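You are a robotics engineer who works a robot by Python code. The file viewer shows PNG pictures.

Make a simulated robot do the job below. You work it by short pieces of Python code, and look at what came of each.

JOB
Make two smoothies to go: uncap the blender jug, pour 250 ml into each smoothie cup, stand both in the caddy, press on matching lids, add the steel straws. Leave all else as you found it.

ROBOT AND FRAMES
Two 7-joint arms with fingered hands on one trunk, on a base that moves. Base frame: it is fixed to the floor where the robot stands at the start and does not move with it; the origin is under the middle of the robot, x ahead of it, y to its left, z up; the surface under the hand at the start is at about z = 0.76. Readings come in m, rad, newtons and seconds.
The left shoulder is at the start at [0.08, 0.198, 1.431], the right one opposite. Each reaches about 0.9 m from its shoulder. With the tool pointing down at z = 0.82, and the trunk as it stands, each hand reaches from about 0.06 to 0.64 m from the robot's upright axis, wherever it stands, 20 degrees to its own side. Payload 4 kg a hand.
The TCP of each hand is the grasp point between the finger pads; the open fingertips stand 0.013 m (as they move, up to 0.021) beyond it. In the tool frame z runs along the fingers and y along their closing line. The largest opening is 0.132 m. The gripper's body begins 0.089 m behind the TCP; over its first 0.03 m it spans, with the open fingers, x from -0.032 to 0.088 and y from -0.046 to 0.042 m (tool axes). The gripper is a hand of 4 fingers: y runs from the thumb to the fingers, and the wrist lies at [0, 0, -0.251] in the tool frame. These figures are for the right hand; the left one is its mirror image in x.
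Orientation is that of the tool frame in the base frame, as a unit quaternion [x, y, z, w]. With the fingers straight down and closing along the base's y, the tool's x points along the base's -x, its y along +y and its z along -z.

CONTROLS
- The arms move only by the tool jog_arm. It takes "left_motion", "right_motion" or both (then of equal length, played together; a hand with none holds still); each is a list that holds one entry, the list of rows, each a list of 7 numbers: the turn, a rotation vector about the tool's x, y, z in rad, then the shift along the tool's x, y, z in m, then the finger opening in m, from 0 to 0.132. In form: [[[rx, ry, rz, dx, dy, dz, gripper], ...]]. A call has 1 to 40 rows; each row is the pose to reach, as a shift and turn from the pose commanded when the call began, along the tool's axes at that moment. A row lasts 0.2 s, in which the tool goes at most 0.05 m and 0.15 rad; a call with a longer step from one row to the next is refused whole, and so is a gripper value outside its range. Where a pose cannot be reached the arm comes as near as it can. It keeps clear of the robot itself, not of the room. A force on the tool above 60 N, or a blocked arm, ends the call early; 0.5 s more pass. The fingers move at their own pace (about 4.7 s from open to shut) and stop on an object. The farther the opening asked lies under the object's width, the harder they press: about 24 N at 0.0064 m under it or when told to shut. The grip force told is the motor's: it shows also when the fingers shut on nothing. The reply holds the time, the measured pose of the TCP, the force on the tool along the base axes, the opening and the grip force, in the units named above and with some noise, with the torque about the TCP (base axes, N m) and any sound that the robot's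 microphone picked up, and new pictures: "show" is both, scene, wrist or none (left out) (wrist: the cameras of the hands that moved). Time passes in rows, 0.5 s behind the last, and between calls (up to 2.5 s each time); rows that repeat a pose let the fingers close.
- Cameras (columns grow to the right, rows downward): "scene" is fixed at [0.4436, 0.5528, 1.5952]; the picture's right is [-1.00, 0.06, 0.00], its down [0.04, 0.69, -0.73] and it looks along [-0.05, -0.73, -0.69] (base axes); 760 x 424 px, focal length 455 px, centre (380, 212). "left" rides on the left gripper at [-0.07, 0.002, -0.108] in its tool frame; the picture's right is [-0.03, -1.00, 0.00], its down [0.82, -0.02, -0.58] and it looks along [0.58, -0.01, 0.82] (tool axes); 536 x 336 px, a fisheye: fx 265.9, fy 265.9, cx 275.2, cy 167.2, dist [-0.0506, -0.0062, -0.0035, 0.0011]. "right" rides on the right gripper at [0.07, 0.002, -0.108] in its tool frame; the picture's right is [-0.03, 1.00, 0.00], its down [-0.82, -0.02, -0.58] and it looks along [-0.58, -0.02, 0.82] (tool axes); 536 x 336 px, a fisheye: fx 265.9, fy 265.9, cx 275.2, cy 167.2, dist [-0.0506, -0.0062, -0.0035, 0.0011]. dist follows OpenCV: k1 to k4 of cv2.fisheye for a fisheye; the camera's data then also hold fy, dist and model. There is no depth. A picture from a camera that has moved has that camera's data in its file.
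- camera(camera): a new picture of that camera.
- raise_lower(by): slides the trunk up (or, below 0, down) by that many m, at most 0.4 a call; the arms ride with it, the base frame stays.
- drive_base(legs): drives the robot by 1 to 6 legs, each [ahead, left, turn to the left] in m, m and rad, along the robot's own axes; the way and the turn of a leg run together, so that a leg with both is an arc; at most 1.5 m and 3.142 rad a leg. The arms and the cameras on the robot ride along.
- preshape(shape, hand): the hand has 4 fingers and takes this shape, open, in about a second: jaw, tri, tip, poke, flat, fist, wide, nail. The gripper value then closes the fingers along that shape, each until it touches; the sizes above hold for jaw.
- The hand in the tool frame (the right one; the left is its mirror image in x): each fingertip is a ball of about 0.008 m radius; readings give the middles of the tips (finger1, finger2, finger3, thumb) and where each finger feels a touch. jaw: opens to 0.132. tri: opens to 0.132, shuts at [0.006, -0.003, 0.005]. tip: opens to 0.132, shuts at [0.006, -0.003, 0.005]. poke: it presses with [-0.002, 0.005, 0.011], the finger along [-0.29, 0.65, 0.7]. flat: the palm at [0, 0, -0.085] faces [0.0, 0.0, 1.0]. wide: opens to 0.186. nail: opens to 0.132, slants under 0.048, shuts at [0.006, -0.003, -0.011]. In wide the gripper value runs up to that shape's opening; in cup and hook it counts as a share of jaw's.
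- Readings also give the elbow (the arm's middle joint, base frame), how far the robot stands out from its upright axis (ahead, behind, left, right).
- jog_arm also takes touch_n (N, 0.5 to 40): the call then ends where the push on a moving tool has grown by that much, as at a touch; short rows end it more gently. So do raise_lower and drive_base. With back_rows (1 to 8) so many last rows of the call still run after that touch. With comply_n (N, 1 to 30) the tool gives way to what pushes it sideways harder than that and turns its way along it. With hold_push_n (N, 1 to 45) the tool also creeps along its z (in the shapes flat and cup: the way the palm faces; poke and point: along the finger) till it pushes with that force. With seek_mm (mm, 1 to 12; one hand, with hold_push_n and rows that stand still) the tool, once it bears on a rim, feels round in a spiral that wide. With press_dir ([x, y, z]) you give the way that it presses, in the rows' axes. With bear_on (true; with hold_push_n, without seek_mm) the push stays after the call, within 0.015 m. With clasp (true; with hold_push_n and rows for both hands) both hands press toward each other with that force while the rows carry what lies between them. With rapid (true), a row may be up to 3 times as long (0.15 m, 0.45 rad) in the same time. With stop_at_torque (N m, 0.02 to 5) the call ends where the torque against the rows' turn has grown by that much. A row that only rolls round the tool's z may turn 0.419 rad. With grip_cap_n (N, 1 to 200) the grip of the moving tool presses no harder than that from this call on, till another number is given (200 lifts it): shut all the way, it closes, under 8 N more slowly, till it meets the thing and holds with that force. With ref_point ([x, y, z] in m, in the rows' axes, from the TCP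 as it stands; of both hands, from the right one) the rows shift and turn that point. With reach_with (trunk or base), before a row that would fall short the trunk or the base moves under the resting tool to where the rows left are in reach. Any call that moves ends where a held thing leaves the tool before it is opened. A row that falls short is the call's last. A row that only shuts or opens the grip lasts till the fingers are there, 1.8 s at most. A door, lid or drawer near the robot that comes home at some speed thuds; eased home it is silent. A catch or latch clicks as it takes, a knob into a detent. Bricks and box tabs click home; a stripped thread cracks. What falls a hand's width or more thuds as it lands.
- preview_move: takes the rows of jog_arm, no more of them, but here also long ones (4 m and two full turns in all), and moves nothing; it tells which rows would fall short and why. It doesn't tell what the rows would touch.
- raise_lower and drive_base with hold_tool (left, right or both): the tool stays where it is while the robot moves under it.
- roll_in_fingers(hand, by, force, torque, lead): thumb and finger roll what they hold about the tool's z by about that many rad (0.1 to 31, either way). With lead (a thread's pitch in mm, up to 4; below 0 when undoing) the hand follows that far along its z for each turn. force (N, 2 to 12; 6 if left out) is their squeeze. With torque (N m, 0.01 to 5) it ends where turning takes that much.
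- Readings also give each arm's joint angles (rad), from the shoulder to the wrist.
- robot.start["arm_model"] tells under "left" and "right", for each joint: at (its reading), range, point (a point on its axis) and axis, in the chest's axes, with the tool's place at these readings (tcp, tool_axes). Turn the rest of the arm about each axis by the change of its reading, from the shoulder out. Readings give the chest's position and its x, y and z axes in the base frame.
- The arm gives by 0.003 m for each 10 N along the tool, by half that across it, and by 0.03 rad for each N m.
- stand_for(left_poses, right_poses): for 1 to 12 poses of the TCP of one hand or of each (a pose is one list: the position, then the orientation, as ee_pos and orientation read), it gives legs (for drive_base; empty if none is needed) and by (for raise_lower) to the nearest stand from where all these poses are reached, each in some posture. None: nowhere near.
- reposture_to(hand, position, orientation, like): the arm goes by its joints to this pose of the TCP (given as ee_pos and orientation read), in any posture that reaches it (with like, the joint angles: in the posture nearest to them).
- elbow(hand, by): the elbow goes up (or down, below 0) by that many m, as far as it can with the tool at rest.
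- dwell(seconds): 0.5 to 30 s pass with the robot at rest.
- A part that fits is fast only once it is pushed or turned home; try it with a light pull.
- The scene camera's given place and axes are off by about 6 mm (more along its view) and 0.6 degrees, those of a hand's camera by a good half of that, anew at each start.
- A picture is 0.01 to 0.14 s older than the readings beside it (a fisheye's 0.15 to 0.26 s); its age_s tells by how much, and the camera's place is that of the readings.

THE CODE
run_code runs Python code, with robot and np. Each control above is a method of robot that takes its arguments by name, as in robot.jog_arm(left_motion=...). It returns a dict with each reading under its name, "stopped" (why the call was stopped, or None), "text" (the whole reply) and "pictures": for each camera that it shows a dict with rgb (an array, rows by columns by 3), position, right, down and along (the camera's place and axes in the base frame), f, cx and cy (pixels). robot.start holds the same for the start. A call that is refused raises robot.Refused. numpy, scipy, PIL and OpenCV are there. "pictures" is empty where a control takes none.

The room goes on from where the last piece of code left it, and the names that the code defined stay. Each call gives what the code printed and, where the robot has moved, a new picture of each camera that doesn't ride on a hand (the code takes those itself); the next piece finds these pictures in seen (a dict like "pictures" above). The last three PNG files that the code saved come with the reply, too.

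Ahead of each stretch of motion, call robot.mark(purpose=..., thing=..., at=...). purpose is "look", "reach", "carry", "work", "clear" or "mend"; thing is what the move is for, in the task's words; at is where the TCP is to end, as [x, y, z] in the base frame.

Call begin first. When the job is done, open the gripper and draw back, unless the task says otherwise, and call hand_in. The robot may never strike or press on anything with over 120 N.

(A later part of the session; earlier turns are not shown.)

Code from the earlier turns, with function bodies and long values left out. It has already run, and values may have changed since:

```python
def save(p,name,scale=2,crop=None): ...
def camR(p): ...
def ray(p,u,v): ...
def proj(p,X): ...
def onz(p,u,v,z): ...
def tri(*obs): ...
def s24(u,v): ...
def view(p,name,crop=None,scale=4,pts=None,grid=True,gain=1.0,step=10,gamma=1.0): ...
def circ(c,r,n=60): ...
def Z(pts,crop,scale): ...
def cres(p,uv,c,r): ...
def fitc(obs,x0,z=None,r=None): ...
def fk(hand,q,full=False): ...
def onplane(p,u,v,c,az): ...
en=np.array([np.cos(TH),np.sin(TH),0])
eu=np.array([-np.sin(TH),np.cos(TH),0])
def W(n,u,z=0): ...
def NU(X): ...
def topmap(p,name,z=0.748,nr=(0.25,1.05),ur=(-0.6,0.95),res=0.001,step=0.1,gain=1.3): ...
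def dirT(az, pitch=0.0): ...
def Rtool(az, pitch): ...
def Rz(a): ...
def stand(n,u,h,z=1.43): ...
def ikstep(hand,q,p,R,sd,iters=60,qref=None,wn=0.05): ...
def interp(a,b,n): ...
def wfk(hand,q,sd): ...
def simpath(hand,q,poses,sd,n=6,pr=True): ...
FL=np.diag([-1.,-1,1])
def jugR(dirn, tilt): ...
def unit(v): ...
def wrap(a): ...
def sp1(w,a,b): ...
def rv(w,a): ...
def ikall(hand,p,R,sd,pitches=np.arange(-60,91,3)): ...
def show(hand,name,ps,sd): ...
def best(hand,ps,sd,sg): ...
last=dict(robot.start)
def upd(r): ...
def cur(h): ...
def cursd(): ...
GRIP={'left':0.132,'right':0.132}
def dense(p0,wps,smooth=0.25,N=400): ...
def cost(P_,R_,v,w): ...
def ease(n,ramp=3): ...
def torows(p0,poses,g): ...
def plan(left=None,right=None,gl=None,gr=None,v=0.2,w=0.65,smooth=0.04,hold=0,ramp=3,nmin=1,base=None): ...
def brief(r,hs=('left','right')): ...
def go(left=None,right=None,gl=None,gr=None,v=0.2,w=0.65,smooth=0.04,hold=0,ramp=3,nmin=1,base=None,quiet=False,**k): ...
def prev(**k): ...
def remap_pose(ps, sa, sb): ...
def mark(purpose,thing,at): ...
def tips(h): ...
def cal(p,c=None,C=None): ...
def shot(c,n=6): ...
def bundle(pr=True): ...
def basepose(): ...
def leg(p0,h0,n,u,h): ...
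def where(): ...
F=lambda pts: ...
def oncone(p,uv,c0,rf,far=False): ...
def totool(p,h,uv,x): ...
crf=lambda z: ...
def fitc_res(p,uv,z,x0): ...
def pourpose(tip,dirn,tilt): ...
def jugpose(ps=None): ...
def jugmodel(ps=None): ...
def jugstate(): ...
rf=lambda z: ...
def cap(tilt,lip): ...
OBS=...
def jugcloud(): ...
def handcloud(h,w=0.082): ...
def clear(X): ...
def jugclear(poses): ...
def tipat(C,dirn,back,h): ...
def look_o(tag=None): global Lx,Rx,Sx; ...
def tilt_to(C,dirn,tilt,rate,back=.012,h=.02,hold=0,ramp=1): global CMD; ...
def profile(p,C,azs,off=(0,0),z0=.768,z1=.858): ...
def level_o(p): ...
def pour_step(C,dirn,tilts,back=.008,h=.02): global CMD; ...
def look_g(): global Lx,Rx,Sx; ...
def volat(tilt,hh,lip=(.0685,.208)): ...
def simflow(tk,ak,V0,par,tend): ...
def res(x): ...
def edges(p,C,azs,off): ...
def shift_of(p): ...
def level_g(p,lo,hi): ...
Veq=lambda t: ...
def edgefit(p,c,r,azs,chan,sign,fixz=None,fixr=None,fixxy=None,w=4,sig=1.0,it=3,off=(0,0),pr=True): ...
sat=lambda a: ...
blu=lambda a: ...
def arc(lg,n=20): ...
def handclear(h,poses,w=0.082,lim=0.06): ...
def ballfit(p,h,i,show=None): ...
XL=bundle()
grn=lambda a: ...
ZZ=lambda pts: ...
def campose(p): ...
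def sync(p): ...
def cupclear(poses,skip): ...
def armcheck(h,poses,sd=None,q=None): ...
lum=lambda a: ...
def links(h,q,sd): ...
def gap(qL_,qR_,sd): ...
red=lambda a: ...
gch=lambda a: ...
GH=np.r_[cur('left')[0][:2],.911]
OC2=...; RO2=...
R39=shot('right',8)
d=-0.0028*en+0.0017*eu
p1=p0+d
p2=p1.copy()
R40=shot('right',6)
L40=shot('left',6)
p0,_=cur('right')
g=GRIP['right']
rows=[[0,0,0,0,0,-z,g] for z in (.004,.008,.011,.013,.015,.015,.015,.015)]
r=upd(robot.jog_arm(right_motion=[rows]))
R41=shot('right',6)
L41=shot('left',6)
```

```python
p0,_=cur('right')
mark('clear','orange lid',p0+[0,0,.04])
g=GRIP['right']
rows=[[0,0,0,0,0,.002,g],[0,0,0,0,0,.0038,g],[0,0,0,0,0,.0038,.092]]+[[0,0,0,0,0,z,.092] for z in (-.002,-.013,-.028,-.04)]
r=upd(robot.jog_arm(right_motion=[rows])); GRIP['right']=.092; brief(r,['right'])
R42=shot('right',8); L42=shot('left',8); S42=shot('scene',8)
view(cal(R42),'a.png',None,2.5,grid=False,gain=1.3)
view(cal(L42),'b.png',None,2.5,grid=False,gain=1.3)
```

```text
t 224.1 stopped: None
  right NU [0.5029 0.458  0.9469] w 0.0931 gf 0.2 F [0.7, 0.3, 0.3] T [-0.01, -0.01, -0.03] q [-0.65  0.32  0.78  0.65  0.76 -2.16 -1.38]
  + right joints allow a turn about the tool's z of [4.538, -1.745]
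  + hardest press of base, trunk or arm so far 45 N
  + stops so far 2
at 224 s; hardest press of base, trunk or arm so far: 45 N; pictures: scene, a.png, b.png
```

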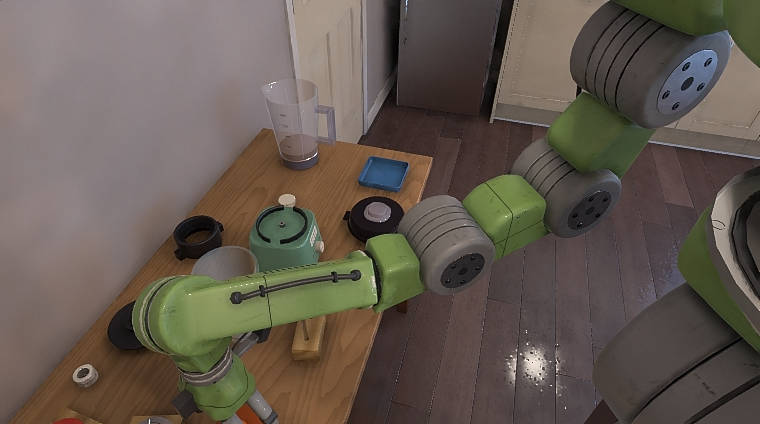

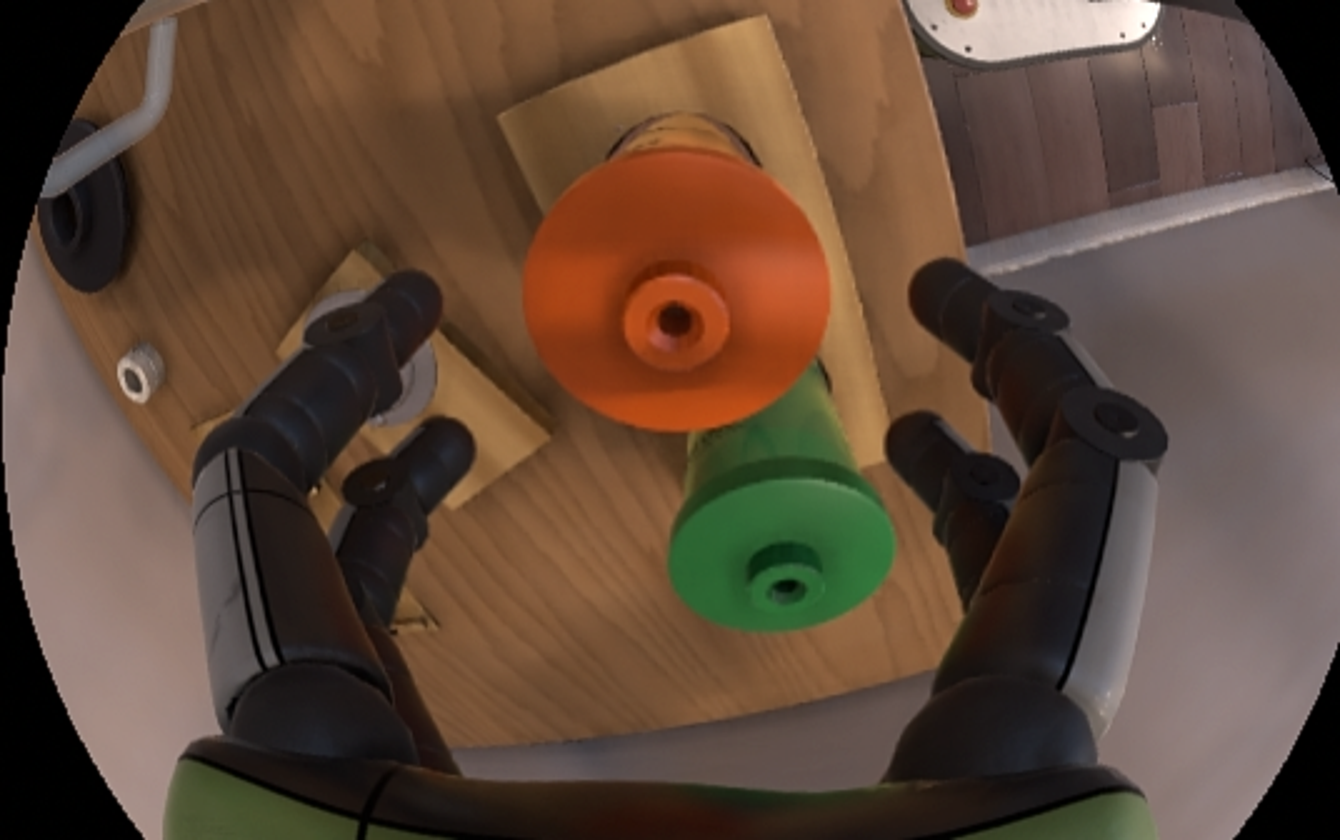

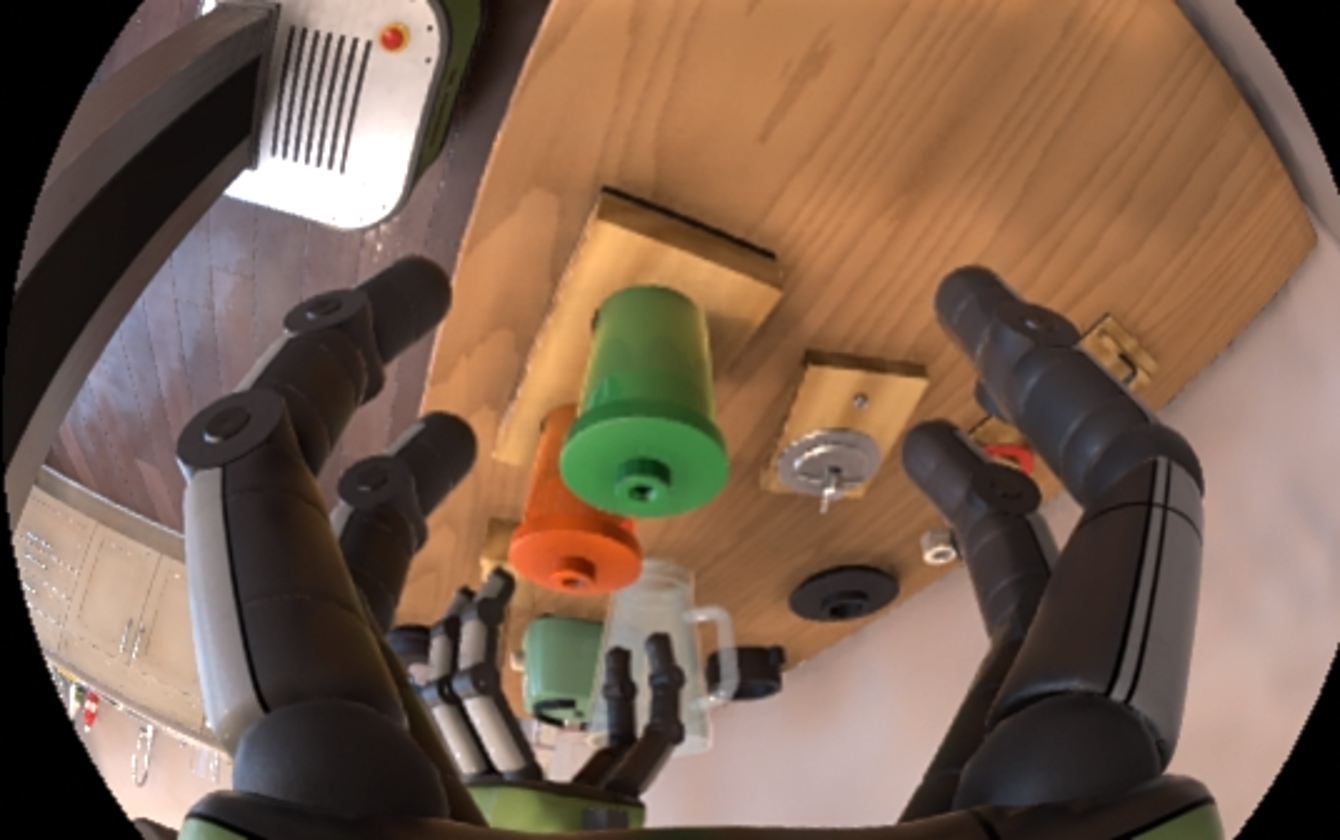

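```python
co,ro,pts=edgefit(R42,W(.5045,.4575,.900),0.0386,list(range(0,80,6))+list(range(135,245,6))+list(range(290,360,6)),sat,-1,fixr=0.0386)
cg,rg_,pts2=edgefit(R42,W(.505,.563,.900),0.0386,list(range(0,170,6)),grn,-1,fixr=0.0386)
cg2,rg_,pts2=edgefit(R42,W(.505,.563,.900),0.0386,list(range(0,170,6)),grn,-1,fixz=co[2])
print(NU(GH))
view(cal(R42),'a.png',(190,40,380,270),5,pts=[pts,pts2,circ(co+[0,0,.010],.0125,40),circ(co+[0,0,.010],.0068,30),circ(cg2+[0,0,.010],.0125,40),circ(cg2+[0,0,.010],.0068,30)],gain=1.5)
view(cal(L42),'b.png',(180,150,300,270),9,pts=[circ(co,.0386),circ(cg2,.0386),circ(co+[0,0,.010],.0125,30),circ(co+[0,0,.010],.0068,20),circ(cg2+[0,0,.010],.0125,30),circ(cg2+[0,0,.010],.0068,20)],gain=1.5)
print(OBS.keys()); print({k:(NU(v[0]).round(3),v[1]) for k,v in OBS.items()})
print(NU(XL['straw1']),NU(XL['straw2']))
print([ (j['range']) for j in robot.start['arm_model']['right']['joints']] if 'joints' in robot.start['arm_model']['right'] else robot.start['arm_model']['right'])
```

```text
fit NU [0.5037 0.458  0.9082] r 0.0386 rms 0.82 n 45
fit NU [0.5049 0.5591 0.9071] r 0.0386 rms 0.12 n 29
fit NU [0.5047 0.558  0.9082] r 0.0383 rms 0.12 n 29
[0.5049 0.5632 0.911 ]
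dict_keys(['ocup', 'gcup', 'straw1', 'straw2', 'blender', 'jar', 'juglid', 'knob', 'caddy1', 'caddy2', 'jug', 'block1', 'block2', 'gboss'])
{'ocup': (array([0.504, 0.457, 0.896]), 0.0365), 'gcup': (array([0.505, 0.563, 0.9  ]), 0.039), 'straw1': (array([0.511, 0.185, 0.963]), 0.004), 'straw2': (array([0.499, 0.234, 0.963]), 0.004), 'blender': (array([0.644, 0.012, 0.888]), 0.1), 'jar': (array([0.655, 0.217, 0.95 ]), 0.063), 'juglid': (array([ 0.462, -0.148,  0.806]), 0.08), 'knob': (array([ 0.462, -0.148,  0.83 ]), 0.03), 'caddy1': (array([0.505, 0.458, 0.8  ]), 0.075), 'caddy2': (array([0.505, 0.57 , 0.8  ]), 0.075), 'jug': (array([ 0.773, -0.366,  0.99 ]), 0.073), 'block1': (array([0.511, 0.185, 0.806]), 0.035), 'block2': (array([0.5  , 0.235, 0.806]), 0.035), 'gboss': (array([0.505, 0.563, 0.911]), 0.013)}
[0.511  0.1854 0.9642] [0.4996 0.2347 0.9641]
{'at': [0.51557, -0.73775, 1.03079, 1.5893, 0.91385, -2.40594, -1.17216], 'range': [[-1.8675, 1.8675], [-1.15192, 2.16421], [-0.45379, 1.65806], [0.03491, 2.56563], [-2.86234, 2.86234], [-2.86234, 2.86234], [-3.00197, 3.00197]], 'point': [[0.0788, -0.1975, 0.1003], [0.0789, -0.1975, 0.0002], [-0.0193, -0.1418, -0.1242], [0.053, -0.1827, -0.2745], [0.1435, -0.234, -0.2788], [0.3153, -0.3314, -0.2151], [0.3154, -0.3314, -0.2851]], 'axis': [[0.0008, 0.0, -1.0], [-0.493, -0.87, -0.0004], [-0.493, -0.87, -0.0004], [-0.493, -0.87, -0.0004], [0.8279, -0.4693, 0.3071], [0.3367, -0.7985, -0.4991], [0.0011, -0.0008, -1.0]], 'slides': [False, False, False, False, False, False, False], 'tcp': [0.3156, -0.3316, -0.4664], 'tool_axes': [[-1.0, 0.0, -0.0011], [0.0, 1.0, -0.0008], [0.0011, -0.0008, -1.0]]}
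at 224 s; hardest press of base, trunk or arm so far: 45 N; pictures: a.png, b.png
```

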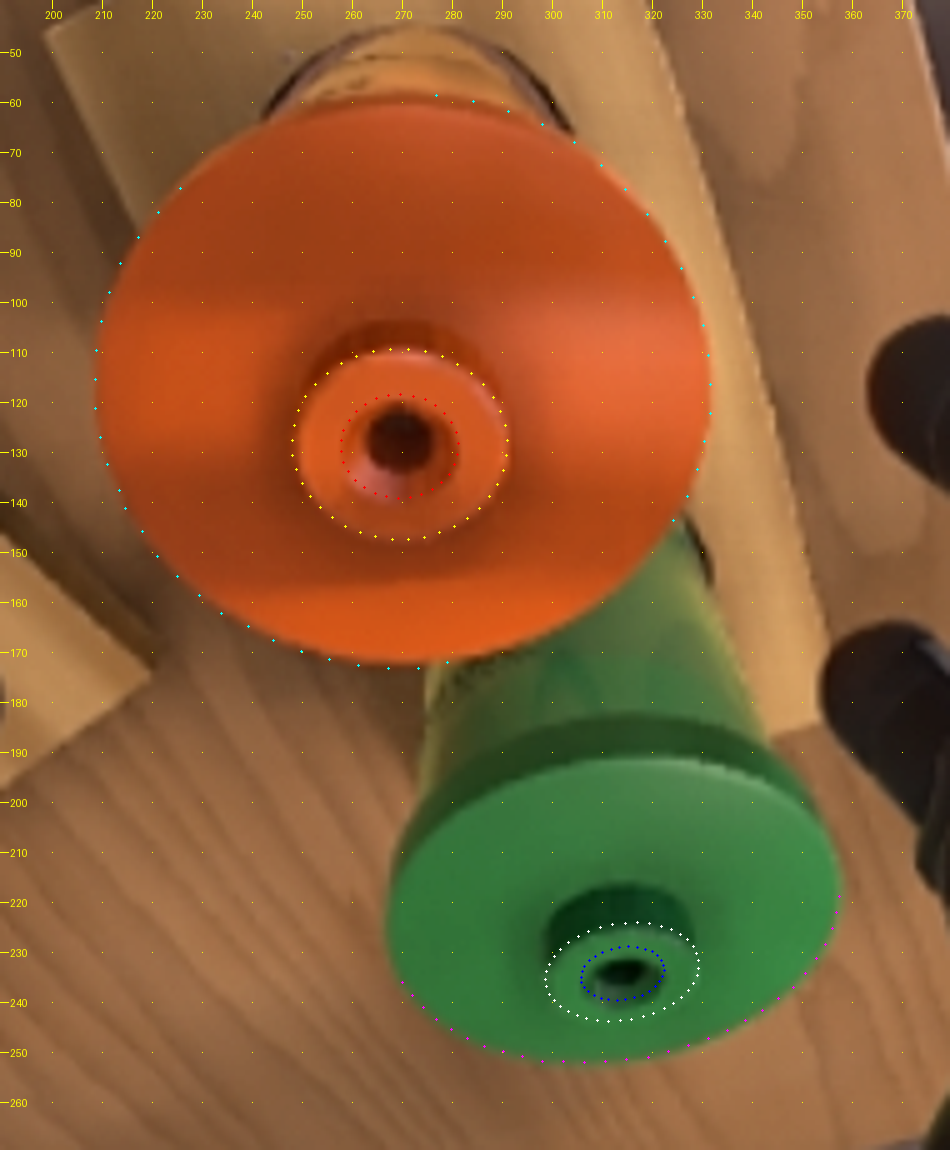

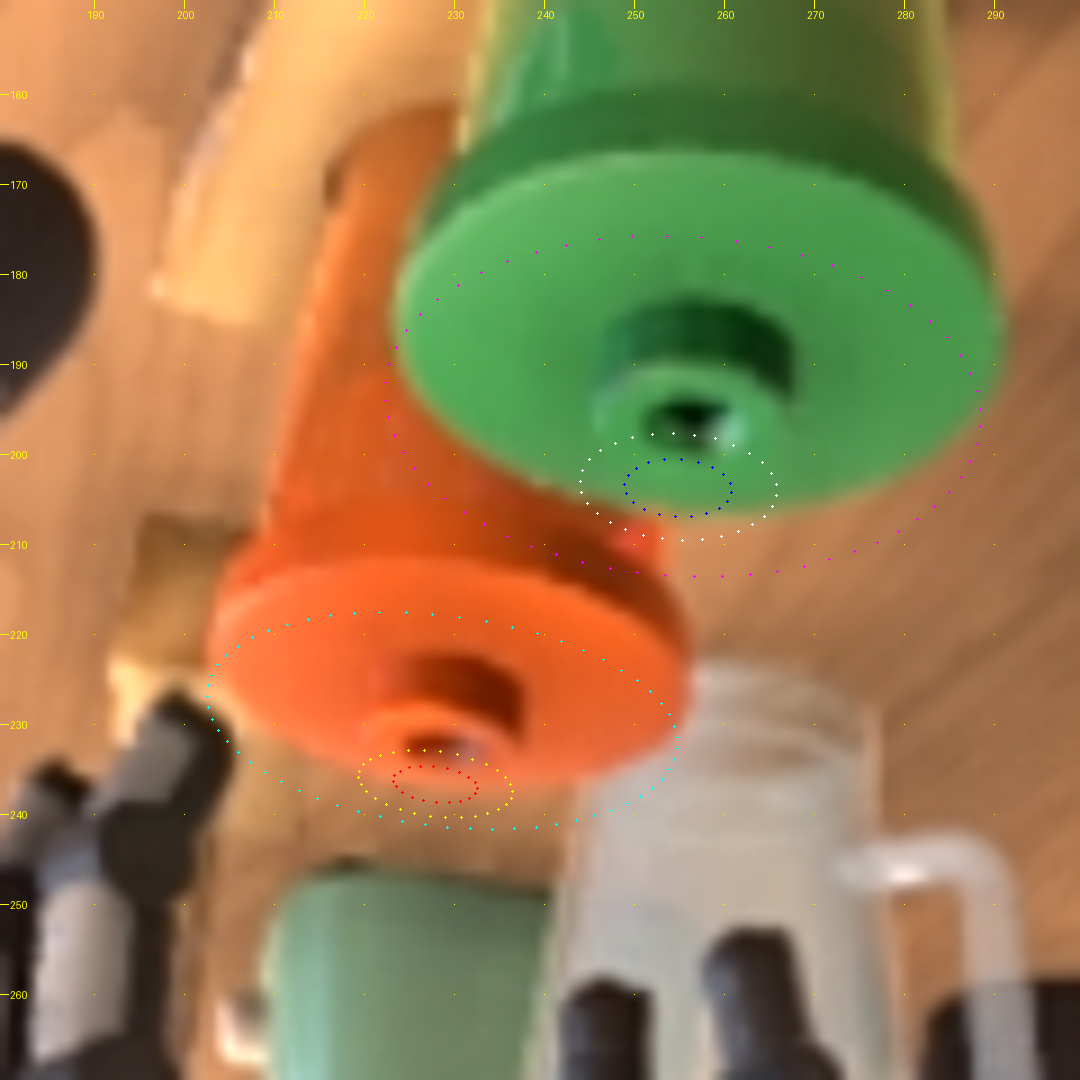

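```python
print(NU(campose(R42)[0]),NU(campose(L42)[0]))
OH=tri((cal(R42),269.3,129.5),(cal(L42),228.7,232.7)); GH2=tri((cal(R42),313.6,234.8),(cal(L42),256.5,196.8))
print(OH,GH2)
```

```text
[0.5029 0.4588 0.9467] [0.4548 0.7154 0.9976]
(array([0.6282, 0.2681, 0.9129]), [array([ 1. , -0.6]), array([0.4, 0.2])]) (array([0.6631, 0.3655, 0.9128]), [array([ 1.3, -0.8]), array([1. , 0.5])])
at 224 s; hardest press of base, trunk or arm so far: 45 N; pictures: none, as the robot has not moved
```

```python
OH=OH[0]; GH2=GH2[0]; print(NU(OH),NU(GH2))
OBS['ocup']=(W(.5045,.458,.902),.04); OBS['oboss']=(W(.5045,.458,.912),.013)
sd=cursd(); print(NU(sd[0]))
s1=XL['straw1'].copy(); s2=XL['straw2'].copy()
def at(X,z): return np.array([X[0],X[1],z])
for az in (45,55,65,75):
  for pit in (15,):
    RS=Rtool(az,pit)@FL
    print('az',az,pit)
    for nm,p in (('pre1',at(s1,.937)-.05*dirT(az,pit)),('s1',at(s1,.937)),('s1up',at(s1,1.0)),('s2',at(s2,.937)),('mid',W(.53,.33,1.10)),('Oup',at(OH,1.10)),('O',at(OH,.947)),('Gup',at(GH2,1.10)),('G',at(GH2,.947))):
        wr=p-.251*dirT(az,pit); 
        print('  ',nm,'rad %.3f'%np.linalg.norm(NU(wr)[:2]-[.087,.131]),best('right',(p,RS),sd,-1))
```

```text
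[0.5043 0.4607 0.9129] [0.5051 0.5642 0.9128]
[0.0072 0.3319 1.3856]
az 45 15
   pre1 rad 0.266 m0.74 p9 ok(np.int64(7), np.int64(31)) q[ 0.62 -0.41  0.39  1.56  1.82 -1.67  0.51]
   s1 rad 0.278 m0.79 p11 ok(np.int64(9), np.int64(35)) q[ 0.45 -0.36  0.37  1.49  1.74 -1.45  0.43]
   s1up rad 0.278 m0.79 p-1 ok(np.int64(-3), np.int64(21)) q[ 0.45 -0.36  0.34  1.73  1.7  -1.53  0.67]
   s2 rad 0.251 m0.74 p11 ok(np.int64(9), np.int64(34)) q[ 0.29 -0.41  0.3   1.61  1.67 -1.26  0.41]
   mid rad 0.273 m0.66 p-17 ok(np.int64(-22), np.int64(2)) q[-0.08 -0.49  0.62  1.86  1.17 -1.12  1.07]
   Oup rad 0.292 m0.72 p-18 ok(np.int64(-22), np.int64(2)) q[-0.55 -0.4   0.55  1.84  0.55 -0.84  1.48]
   O rad 0.292 m0.82 p9 ok(np.int64(7), np.int64(32)) q[-0.55 -0.34  0.37  1.49  0.87 -0.36  0.85]
   Gup rad 0.360 m0.94 p-17 ok(np.int64(-21), np.int64(3)) q[-0.8  -0.18  0.54  1.63  0.17 -0.78  1.81]
   G rad 0.360 m0.94 p11 ok(np.int64(7), np.int64(25)) q[-0.8  -0.18  0.49  1.19 -0.06 -0.21  1.75]
az 55 15
   pre1 rad 0.316 m0.87 p9 ok(np.int64(6), np.int64(34)) q[ 0.64 -0.27  0.42  1.38  1.93 -1.92  0.58]
   s1 rad 0.319 m0.87 p12 ok(np.int64(9), np.int64(35)) q[ 0.49 -0.28  0.47  1.29  1.84 -1.7   0.46]
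   s1up rad 0.319 m0.86 p0 ok(np.int64(-3), np.int64(21)) q[ 0.49 -0.3   0.46  1.52  1.85 -1.78  0.7 ]
   s2 rad 0.290 m0.82 p11 ok(np.int64(9), np.int64(35)) q[ 0.35 -0.33  0.38  1.45  1.77 -1.54  0.45]
   mid rad 0.304 m0.76 p-18 ok(np.int64(-22), np.int64(2)) q[ 0.02 -0.35  0.55  1.8   1.44 -1.39  1.01]
   Oup rad 0.308 m0.77 p-18 ok(np.int64(-22), np.int64(2)) q[-0.42 -0.34  0.55  1.79  0.97 -1.01  1.19]
   O rad 0.308 m0.83 p9 ok(np.int64(7), np.int64(33)) q[-0.42 -0.29  0.38  1.44  1.31 -0.66  0.52]
   Gup rad 0.365 m0.95 p-16 ok(np.int64(-21), np.int64(3)) q[-0.68 -0.2   0.61  1.56  0.62 -0.82  1.4 ]
   G rad 0.365 m0.96 p12 ok(np.int64(8), np.int64(32)) q[-0.68 -0.19  0.55  1.12  1.08 -0.36  0.63]
az 65 15
   pre1 rad 0.367 m0.77 p17 ok(np.int64(7), np.int64(31)) q[ 0.62 -0.29  0.88  0.8   1.99 -2.09  0.49]
   s1 rad 0.362 m0.93 p15 ok(np.int64(10), np.int64(33)) q[ 0.49 -0.2   0.62  1.01  1.93 -1.92  0.47]
   s1up rad 0.362 m0.87 p4 ok(np.int64(-2), np.int64(25)) q[ 0.49 -0.28  0.71  1.19  1.97 -1.99  0.69]
   s2 rad 0.331 m0.91 p12 ok(np.int64(9), np.int64(34)) q[ 0.37 -0.24  0.45  1.26  1.87 -1.79  0.48]
   mid rad 0.341 m0.90 p-17 ok(np.int64(-21), np.int64(2)) q[ 0.08 -0.25  0.58  1.65  1.66 -1.62  0.99]
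   Oup rad 0.334 m0.86 p-17 ok(np.int64(-22), np.int64(2)) q[-0.32 -0.29  0.6   1.67  1.28 -1.22  1.03]
   O rad 0.334 m0.91 p10 ok(np.int64(7), np.int64(33)) q[-0.32 -0.24  0.45  1.3   1.52 -0.96  0.42]
   Gup rad 0.381 m1.00 p-16 ok(np.int64(-20), np.int64(4)) q[-0.58 -0.12  0.54  1.54  1.   -0.99  1.14]
   G rad 0.381 m0.99 p13 ok(np.int64(8), np.int64(31)) q[-0.58 -0.14  0.57  1.03  1.42 -0.65  0.38]
az 75 15
   pre1 rad 0.416 m0.57 p19 ok(np.int64(10), np.int64(30)) q[ 0.59 -0.06  0.78  0.64  2.07 -2.29  0.53]
   s1 rad 0.404 m0.74 p18 ok(np.int64(12), np.int64(32)) q[ 0.48 -0.05  0.63  0.79  2.   -2.13  0.48]
   s1up rad 0.404 m0.68 p11 ok(np.int64(0), np.int64(24)) q[ 0.48 -0.22  0.98  0.74  2.06 -2.18  0.64]
   s2 rad 0.373 m0.87 p16 ok(np.int64(10), np.int64(32)) q[ 0.37 -0.17  0.64  0.94  1.96 -1.99  0.47]
   mid rad 0.382 m1.01 p-15 ok(np.int64(-20), np.int64(4)) q[ 0.11 -0.14  0.61  1.48  1.85 -1.84  0.99]
   Oup rad 0.367 m0.97 p-16 ok(np.int64(-21), np.int64(3)) q[-0.25 -0.18  0.59  1.55  1.52 -1.45  0.96]
   O rad 0.367 m0.98 p12 ok(np.int64(8), np.int64(31)) q[-0.25 -0.17  0.54  1.11  1.66 -1.23  0.38]
   Gup rad 0.407 m1.04 p-14 ok(np.int64(-18), np.int64(6)) q[-0.5  -0.06  0.59  1.4   1.3  -1.18  0.97]
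   G rad 0.407 m0.91 p14 ok(np.int64(10), np.int64(30)) q[-0.5  -0.03  0.52  0.95  1.58 -0.93  0.32]
at 224 s; hardest press of base, trunk or arm so far: 45 N; pictures: none, as the robot has not moved
```

```python
RS=Rtool(75,15)@FL; dS=dirT(75,15)
pre1=at(s1,.937)-.045*dS
q0=np.array(last['right_joint angles']); q1=np.array([0.59,-0.06,0.78,0.64,2.07,-2.29,0.53])
Rs=[wfk('right',q0+(q1-q0)*t,sd)[1] for t in (.08,.35,.62,.88)]
for t in (.08,.35,.62,.88):
    p_,R__=wfk('right',q0+(q1-q0)*t,sd)[:2]; print(NU(p_).round(3),NU(R__[:,2]).round(2),NU(R__[:,0]).round(2))
wps=[(W(.50,.44,1.0),Rs[0]),(W(.495,.33,1.045),Rs[1]),(W(.495,.21,1.05),Rs[2]),(W(.495,.125,1.02),Rs[3]),(pre1,RS)]
kw,PS=plan(right=wps,gr=lambda s:.092+(.04-.092)*min(1,s*1.3),v=.2,w=.7,smooth=.08)
print(len(PS['right']),armcheck('right',PS['right']),handclear('right',PS['right'],.06))
print(robot.preview_move(**kw)['text'])
```

```text
[0.506 0.428 0.932] [-0.08  0.07 -0.99] [-0.54 -0.84 -0.01]
[0.507 0.337 0.905] [-0.25  0.37 -0.9 ] [-0.96 -0.23  0.17]
[0.505 0.259 0.908] [-0.19  0.7  -0.69] [-0.75  0.35  0.56]
[0.503 0.18  0.933] [ 0.08  0.91 -0.41] [-0.19  0.42  0.89]
26 {'j3x': 0.068, 'elbx': 0.233, 'q2': -0.08, 'elbz': 1.17, 'err': 0.0, 'q': array([ 0.58, -0.08,  1.16,  0.07,  1.95, -2.16,  0.26])} {'ocup': 0.046, 'gcup': 0.058, 'straw1': 0.042, 'straw2': 0.037, 'blender': 0.05, 'jar': 0.058, 'oboss': 0.058}
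every row is in reach
right fingertips at the last pose, as now bent (base frame): [[0.568, -0.053, 0.964], [0.563, -0.06, 0.929], [0.474, 0.001, 0.93], [0.48, 0.009, 0.964]]
at 224 s; hardest press of base, trunk or arm so far: 45 N; pictures: scene
```

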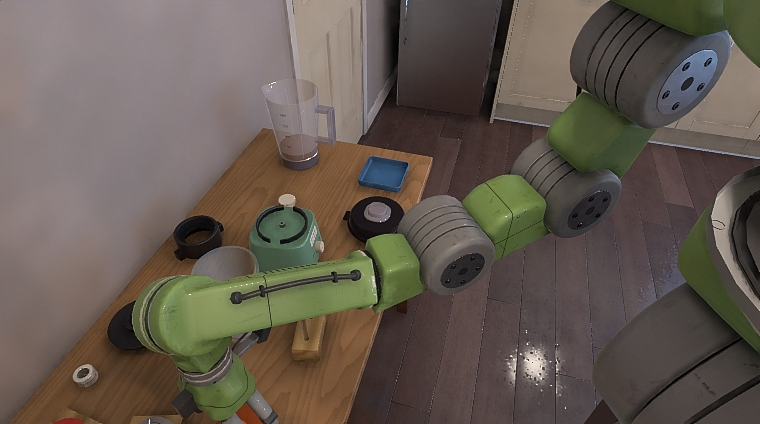

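```python
mark('reach','first steel straw',at(s1,.937))
r=go(right=wps,gr=lambda s:.092+(.036-.092)*min(1,s*1.3),v=.2,w=.7,smooth=.08)
R43=shot('right',8); S43=shot('scene',8); L43=shot('left',8)
print(tips('right'))
ln=lambda X,z0=.805,z1=.964:np.array([at(X,z) for z in np.linspace(z0,z1,9)])
view(cal(R43),'a.png',None,2.5,grid=False,gain=1.2,pts=[ln(s1),ln(s2)])
view(cal(S43),'b.png',(240,230,400,380),7,pts=[ln(s1),ln(s2)],gain=1.3)
```

```text
t 229.8 stopped: None
  right NU [0.4987 0.142  0.9497] w 0.0356 gf 0.1 F [1.0, -0.6, 0.6] T [0.0, 0.02, -0.06] q [ 0.58 -0.1   1.16  0.13  1.97 -2.17  0.31]
  + right joints allow a turn about the tool's z of [2.618, -3.665]
  + hardest press of base, trunk or arm so far 45 N
  + stops so far 2
[[ 0.5449 -0.0375  0.9662]
 [ 0.5398 -0.0457  0.9317]
 [ 0.4955 -0.016   0.931 ]
 [ 0.5019 -0.0081  0.9662]]
at 230 s; hardest press of base, trunk or arm so far: 45 N; pictures: scene, a.png, b.png
```

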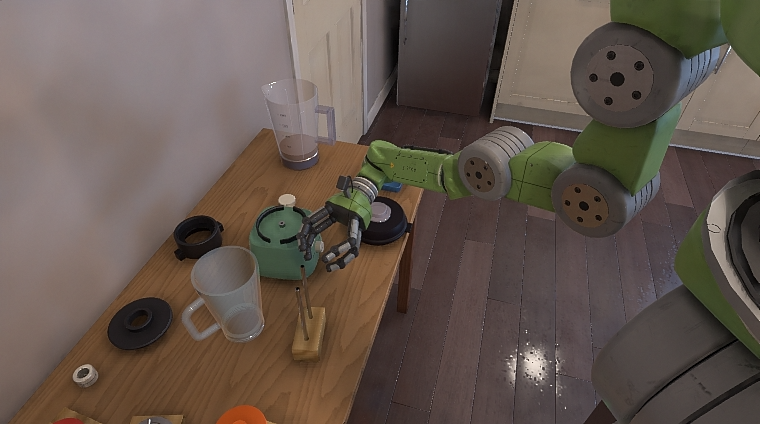

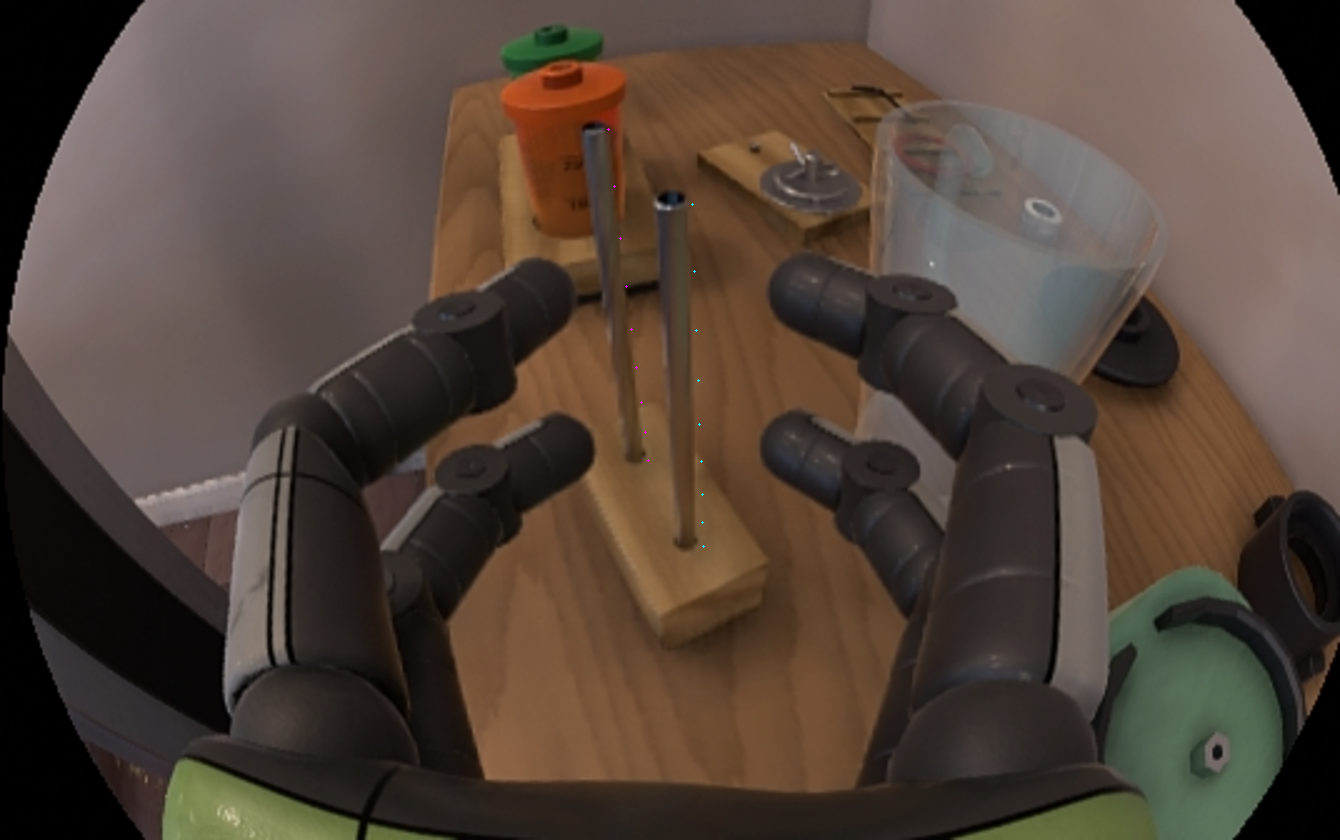

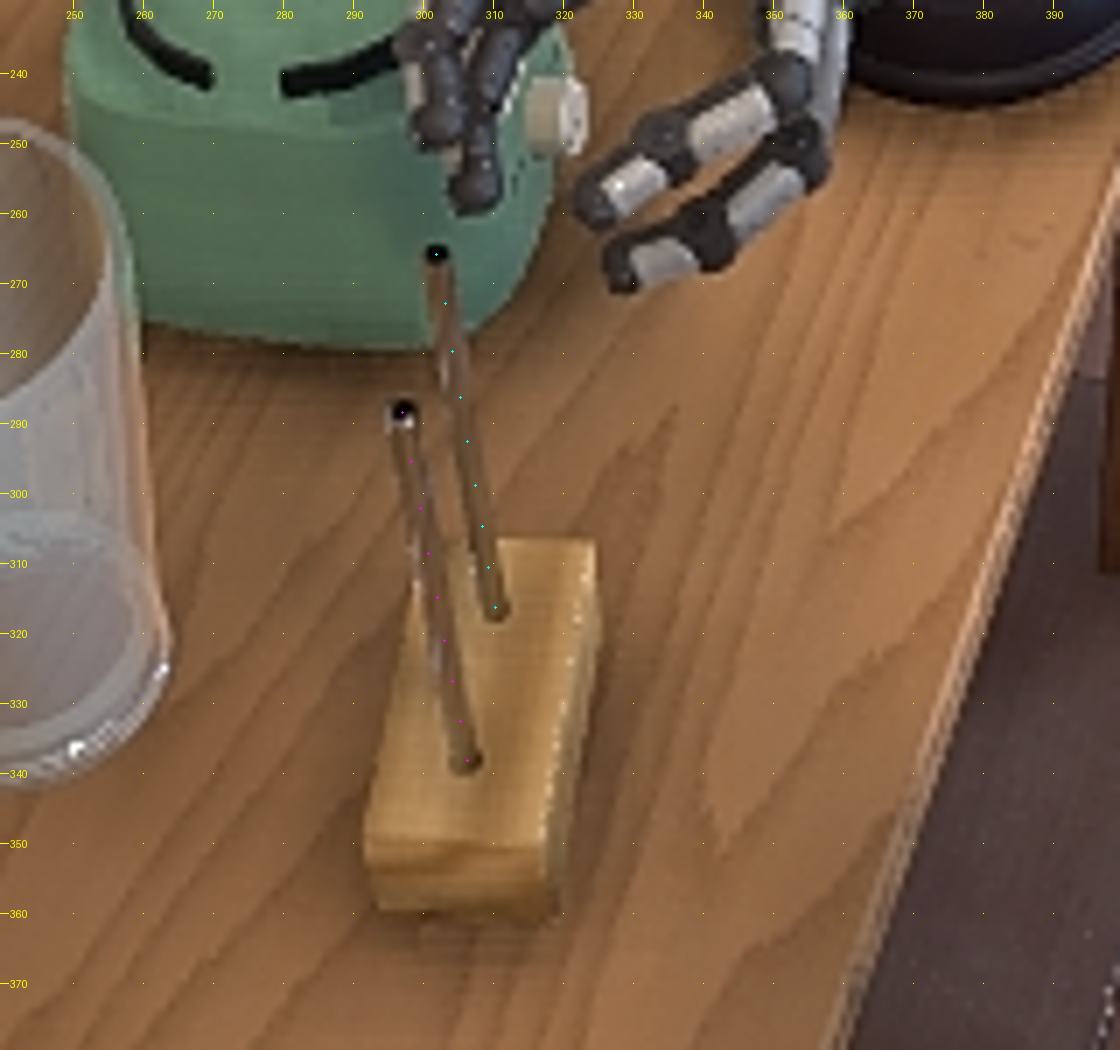

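```python
T_=tips('right')
view(cal(R43),'a.png',(190,0,350,240),5,gain=1.4,pts=[ln(s1),ln(s2),T_,np.array([OH,GH2])])
view(cal(S43),'b.png',(280,160,400,300),8,pts=[T_,np.array([cur('right')[0]])],gain=1.5)
print(last['right_fingertips'] if 'right_fingertips' in last else [k for k in last])
```

```text
[[0.0187, 0.0262, 0.0052], [-0.0171, 0.0269, 0.0048], [-0.0183, -0.0264, 0.0047], [0.0183, -0.0259, 0.0053]]
at 230 s; hardest press of base, trunk or arm so far: 45 N; pictures: a.png, b.png
```

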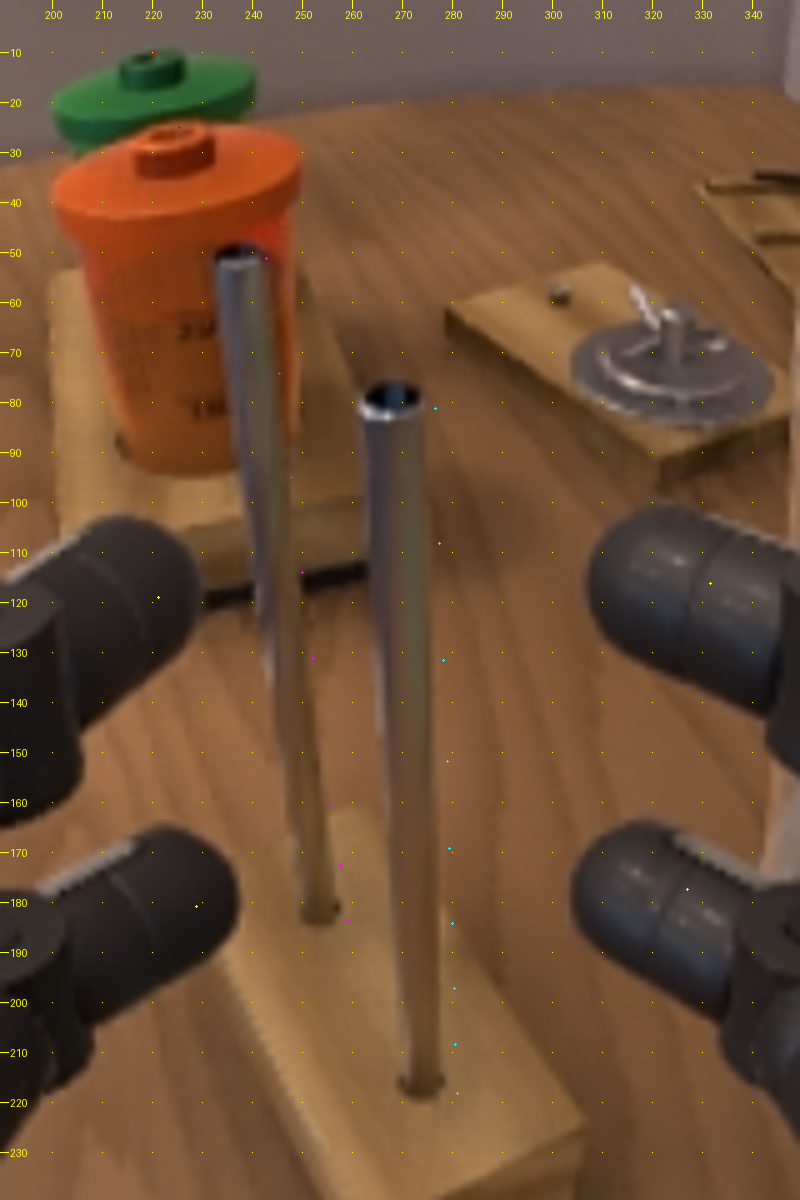

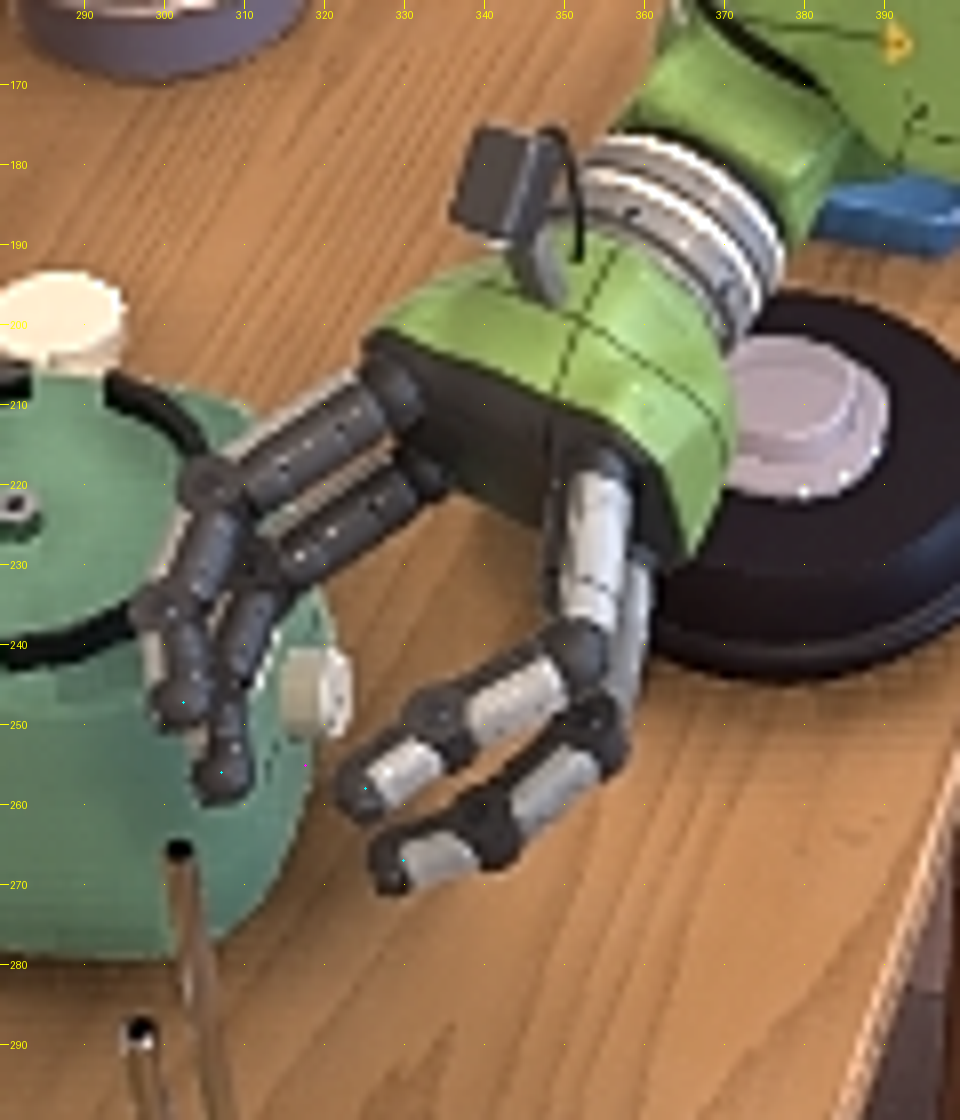

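```python
PIT=4
RS=Rtool(75,PIT)@FL; dS=dirT(75,PIT)
g1=at(s1,.9385)-.0048*dS
sd=cursd()
for azg in (55,58,62):
    RG=Rtool(azg,PIT)@FL; dG=dirT(azg,PIT)
    print(azg)
    seq=[(g1,RS),(g1+[0,0,.06],RS),(W(.545,.25,1.07),RS),(at(GH2,1.10)-.005*dG,RG),(at(GH2,1.03)-.005*dG,RG),(at(GH2,.949)-.005*dG,RG)]
    simpath('right',np.array(last['right_joint angles']),seq,sd)
    kw,PS=plan(right=seq,v=.2); print(armcheck('right',PS['right']),handclear('right',PS['right'][5:],.03))
kw,PS=plan(right=[(g1,RS)],gr=.02,v=.06); print(robot.preview_move(**kw)['text'],handclear('right',PS['right'],.03))
```

```text
55
r [0.51  0.181 0.939] q [ 0.5   0.04  0.91  0.08  2.14 -2.15  0.18] err 0.000 0.000 elb [0.23 0.05 1.15] wr [ 0.44 -0.06  0.96]
r [0.51  0.181 0.999] q [ 0.5  -0.15  1.23  0.1   2.19 -2.19  0.35] err 0.000 0.000 elb [0.21 0.07 1.17] wr [ 0.44 -0.06  1.02]
r [0.545 0.25  1.07 ] q [ 0.31 -0.28  1.45  0.19  2.13 -1.95  0.42] err 0.000 0.000 elb [0.2  0.1  1.19] wr [0.48 0.01 1.09]
r [0.502 0.56  1.1  ] q [-0.68 -0.68  1.61  0.57  1.68 -0.32  0.03] err 0.000 0.001 elb [0.13 0.16 1.18] wr [0.36 0.35 1.12]
r [0.502 0.56  1.03 ] q [-0.68 -0.5   1.19  0.74  1.9  -0.33 -0.19] err 0.000 0.000 elb [0.13 0.17 1.13] wr [0.36 0.35 1.05]
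r [0.502 0.56  0.949] q [-0.68 -0.23  0.68  0.86  2.27 -0.39 -0.55] err 0.000 0.000 elb [0.14 0.17 1.08] wr [0.36 0.35 0.97]
{'j3x': -0.036, 'elbx': 0.106, 'q2': -0.8, 'elbz': 1.08, 'err': 0.0, 'q': array([-0.68, -0.24,  0.69,  0.85,  2.28, -0.39, -0.56])} {'ocup': 0.024, 'gcup': 0.022, 'straw2': 0.056, 'gboss': 0.02, 'oboss': 0.017}
58
r [0.51  0.181 0.939] q [ 0.5   0.04  0.91  0.08  2.14 -2.15  0.18] err 0.000 0.000 elb [0.23 0.05 1.15] wr [ 0.44 -0.06  0.96]
r [0.51  0.181 0.999] q [ 0.5  -0.15  1.23  0.1   2.19 -2.19  0.35] err 0.000 0.000 elb [0.21 0.07 1.17] wr [ 0.44 -0.06  1.02]
r [0.545 0.25  1.07 ] q [ 0.31 -0.28  1.45  0.19  2.13 -1.95  0.42] err 0.000 0.000 elb [0.2  0.1  1.19] wr [0.48 0.01 1.09]
r [0.502 0.56  1.1  ] q [-0.64 -0.66  1.61  0.54  1.7  -0.42  0.05] err 0.000 0.001 elb [0.13 0.17 1.18] wr [0.37 0.35 1.12]
r [0.502 0.56  1.03 ] q [-0.64 -0.5   1.24  0.66  1.92 -0.43 -0.18] err 0.000 0.000 elb [0.13 0.17 1.13] wr [0.37 0.35 1.05]
r [0.502 0.56  0.949] q [-0.64 -0.26  0.81  0.71  2.25 -0.5  -0.5 ] err 0.000 0.000 elb [0.15 0.18 1.09] wr [0.37 0.35 0.97]
{'j3x': -0.033, 'elbx': 0.112, 'q2': -0.76, 'elbz': 1.1, 'err': 0.0, 'q': array([-0.64, -0.26,  0.82,  0.7 ,  2.26, -0.5 , -0.5 ])} {'ocup': 0.024, 'gcup': 0.022, 'straw2': 0.056, 'gboss': 0.02, 'oboss': 0.017}
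62
r [0.51  0.181 0.939] q [ 0.5   0.04  0.91  0.08  2.14 -2.15  0.18] err 0.000 0.000 elb [0.23 0.05 1.15] wr [ 0.44 -0.06  0.96]
r [0.51  0.181 0.999] q [ 0.5  -0.15  1.23  0.1   2.19 -2.19  0.35] err 0.000 0.000 elb [0.21 0.07 1.17] wr [ 0.44 -0.06  1.02]
r [0.545 0.25  1.07 ] q [ 0.31 -0.28  1.45  0.19  2.13 -1.95  0.42] err 0.000 0.000 elb [0.2  0.1  1.19] wr [0.48 0.01 1.09]
r [0.503 0.56  1.1  ] q [-0.6  -0.62  1.6   0.5   1.73 -0.55  0.08] err 0.000 0.001 elb [0.14 0.17 1.18] wr [0.39 0.34 1.12]
r [0.503 0.56  1.03 ] q [-0.6  -0.47  1.29  0.56  1.94 -0.57 -0.15] err 0.000 0.000 elb [0.14 0.17 1.14] wr [0.39 0.34 1.05]
r [0.503 0.56  0.949] q [-0.6  -0.25  0.9   0.56  2.22 -0.63 -0.43] err 0.000 0.000 elb [0.16 0.18 1.11] wr [0.39 0.34 0.97]
{'j3x': -0.028, 'elbx': 0.121, 'q2': -0.72, 'elbz': 1.11, 'err': 0.0, 'q': array([-0.6 , -0.25,  0.91,  0.56,  2.22, -0.63, -0.43])} {'ocup': 0.024, 'gcup': 0.022, 'straw2': 0.056, 'gboss': 0.02, 'oboss': 0.017}
every row is in reach
right fingertips at the last pose, as now bent (base frame): [[0.567, -0.007, 0.955], [0.565, -0.009, 0.919], [0.522, 0.021, 0.919], [0.524, 0.023, 0.955]] {'straw1': 0.026, 'straw2': 0.032, 'blender': 0.043, 'jar': 0.056}
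at 230 s; hardest press of base, trunk or arm so far: 45 N; pictures: scene
```

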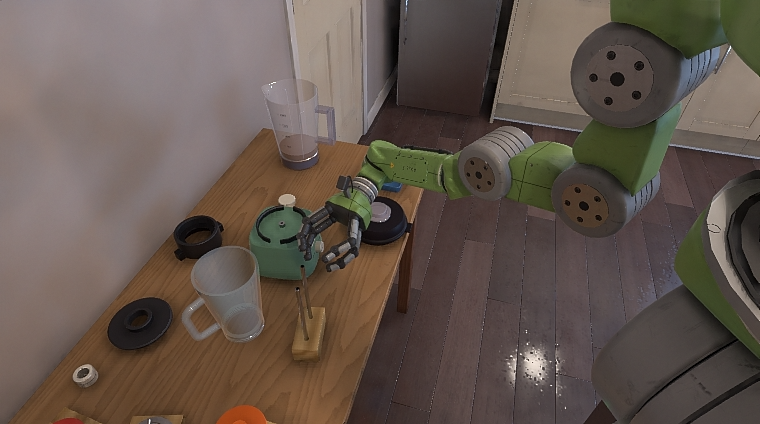

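```python
azg=60; RG=Rtool(azg,PIT)@FL; dG=dirT(azg,PIT)
seq=[(g1,RS),(g1+[0,0,.06],RS),(W(.545,.25,1.07),Rtool(78,PIT)@FL),(W(.53,.44,1.10),Rtool(75,PIT)@FL),(at(GH2,1.10)-.005*dG,RG),(at(GH2,.949)-.005*dG,RG)]
kw,PS=plan(right=seq,v=.2)
print('elbow now',last['right_elbow'])
for x in ikall('right',*cur('right'),sd,np.arange(-60,91,2)):
    if x[1][5]<0:
        print(x[0],x[1].round(2),'elbz %.3f'%wfk('right',x[1],sd)[2][3][2],armcheck('right',PS['right'],q=x[1]))
```

```text
elbow now [0.2148, -0.0174, 1.1635]
10 [ 0.58  0.14  0.21  1.17  2.16 -2.36  0.75] elbz 1.069 {'j3x': 0.059, 'elbx': 0.121, 'q2': -0.13, 'elbz': 1.05, 'err': 0.0, 'q': array([-0.62,  0.08, -0.01,  1.34,  1.87, -0.49, -0.09])}
12 [ 0.58  0.05  0.42  1.02  2.14 -2.34  0.7 ] elbz 1.079 {'j3x': 0.042, 'elbx': 0.121, 'q2': -0.25, 'elbz': 1.05, 'err': 0.0, 'q': array([-0.62,  0.02,  0.13,  1.26,  1.89, -0.5 , -0.12])}
14 [ 0.58 -0.01  0.57  0.89  2.11 -2.32  0.65] elbz 1.090 {'j3x': 0.029, 'elbx': 0.121, 'q2': -0.34, 'elbz': 1.06, 'err': 0.0, 'q': array([-0.62, -0.03,  0.24,  1.19,  1.92, -0.5 , -0.15])}
16 [ 0.58 -0.05  0.69  0.77  2.09 -2.3   0.61] elbz 1.100 {'j3x': 0.019, 'elbx': 0.121, 'q2': -0.41, 'elbz': 1.06, 'err': 0.0, 'q': array([-0.62, -0.07,  0.34,  1.11,  1.96, -0.5 , -0.19])}
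18 [ 0.58 -0.08  0.79  0.66  2.07 -2.28  0.56] elbz 1.110 {'j3x': 0.011, 'elbx': 0.121, 'q2': -0.47, 'elbz': 1.07, 'err': 0.0, 'q': array([-0.62, -0.11,  0.43,  1.04,  1.99, -0.51, -0.23])}
20 [ 0.58 -0.1   0.88  0.56  2.05 -2.26  0.51] elbz 1.121 {'j3x': 0.004, 'elbx': 0.121, 'q2': -0.53, 'elbz': 1.07, 'err': 0.0, 'q': array([-0.62, -0.15,  0.53,  0.96,  2.04, -0.52, -0.27])}
22 [ 0.58 -0.11  0.96  0.45  2.03 -2.24  0.47] elbz 1.131 {'j3x': -0.002, 'elbx': 0.122, 'q2': -0.57, 'elbz': 1.08, 'err': 0.0, 'q': array([-0.62, -0.18,  0.62,  0.88,  2.08, -0.53, -0.31])}
24 [ 0.58 -0.12  1.03  0.36  2.01 -2.22  0.42] elbz 1.141 {'j3x': -0.007, 'elbx': 0.124, 'q2': -0.61, 'elbz': 1.09, 'err': 0.0, 'q': array([-0.62, -0.21,  0.71,  0.8 ,  2.13, -0.54, -0.37])}
26 [ 0.58 -0.12  1.09  0.26  1.99 -2.2   0.37] elbz 1.150 {'j3x': -0.011, 'elbx': 0.125, 'q2': -0.64, 'elbz': 1.09, 'err': 0.0, 'q': array([-0.62, -0.24,  0.8 ,  0.71,  2.19, -0.55, -0.42])}
28 [ 0.58 -0.11  1.14  0.16  1.97 -2.18  0.33] elbz 1.160 {'j3x': -0.013, 'elbx': 0.127, 'q2': -0.66, 'elbz': 1.1, 'err': 0.0, 'q': array([-0.62, -0.26,  0.88,  0.61,  2.25, -0.57, -0.47])}
30 [ 0.58 -0.1   1.19  0.07  1.96 -2.16  0.28] elbz 1.169 {'j3x': -0.013, 'elbx': 0.127, 'q2': -0.66, 'elbz': 1.1, 'err': 0.0, 'q': array([-0.62, -0.26,  0.88,  0.61,  2.25, -0.57, -0.47])}
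at 230 s; hardest press of base, trunk or arm so far: 45 N; pictures: none, as the robot has not moved
```

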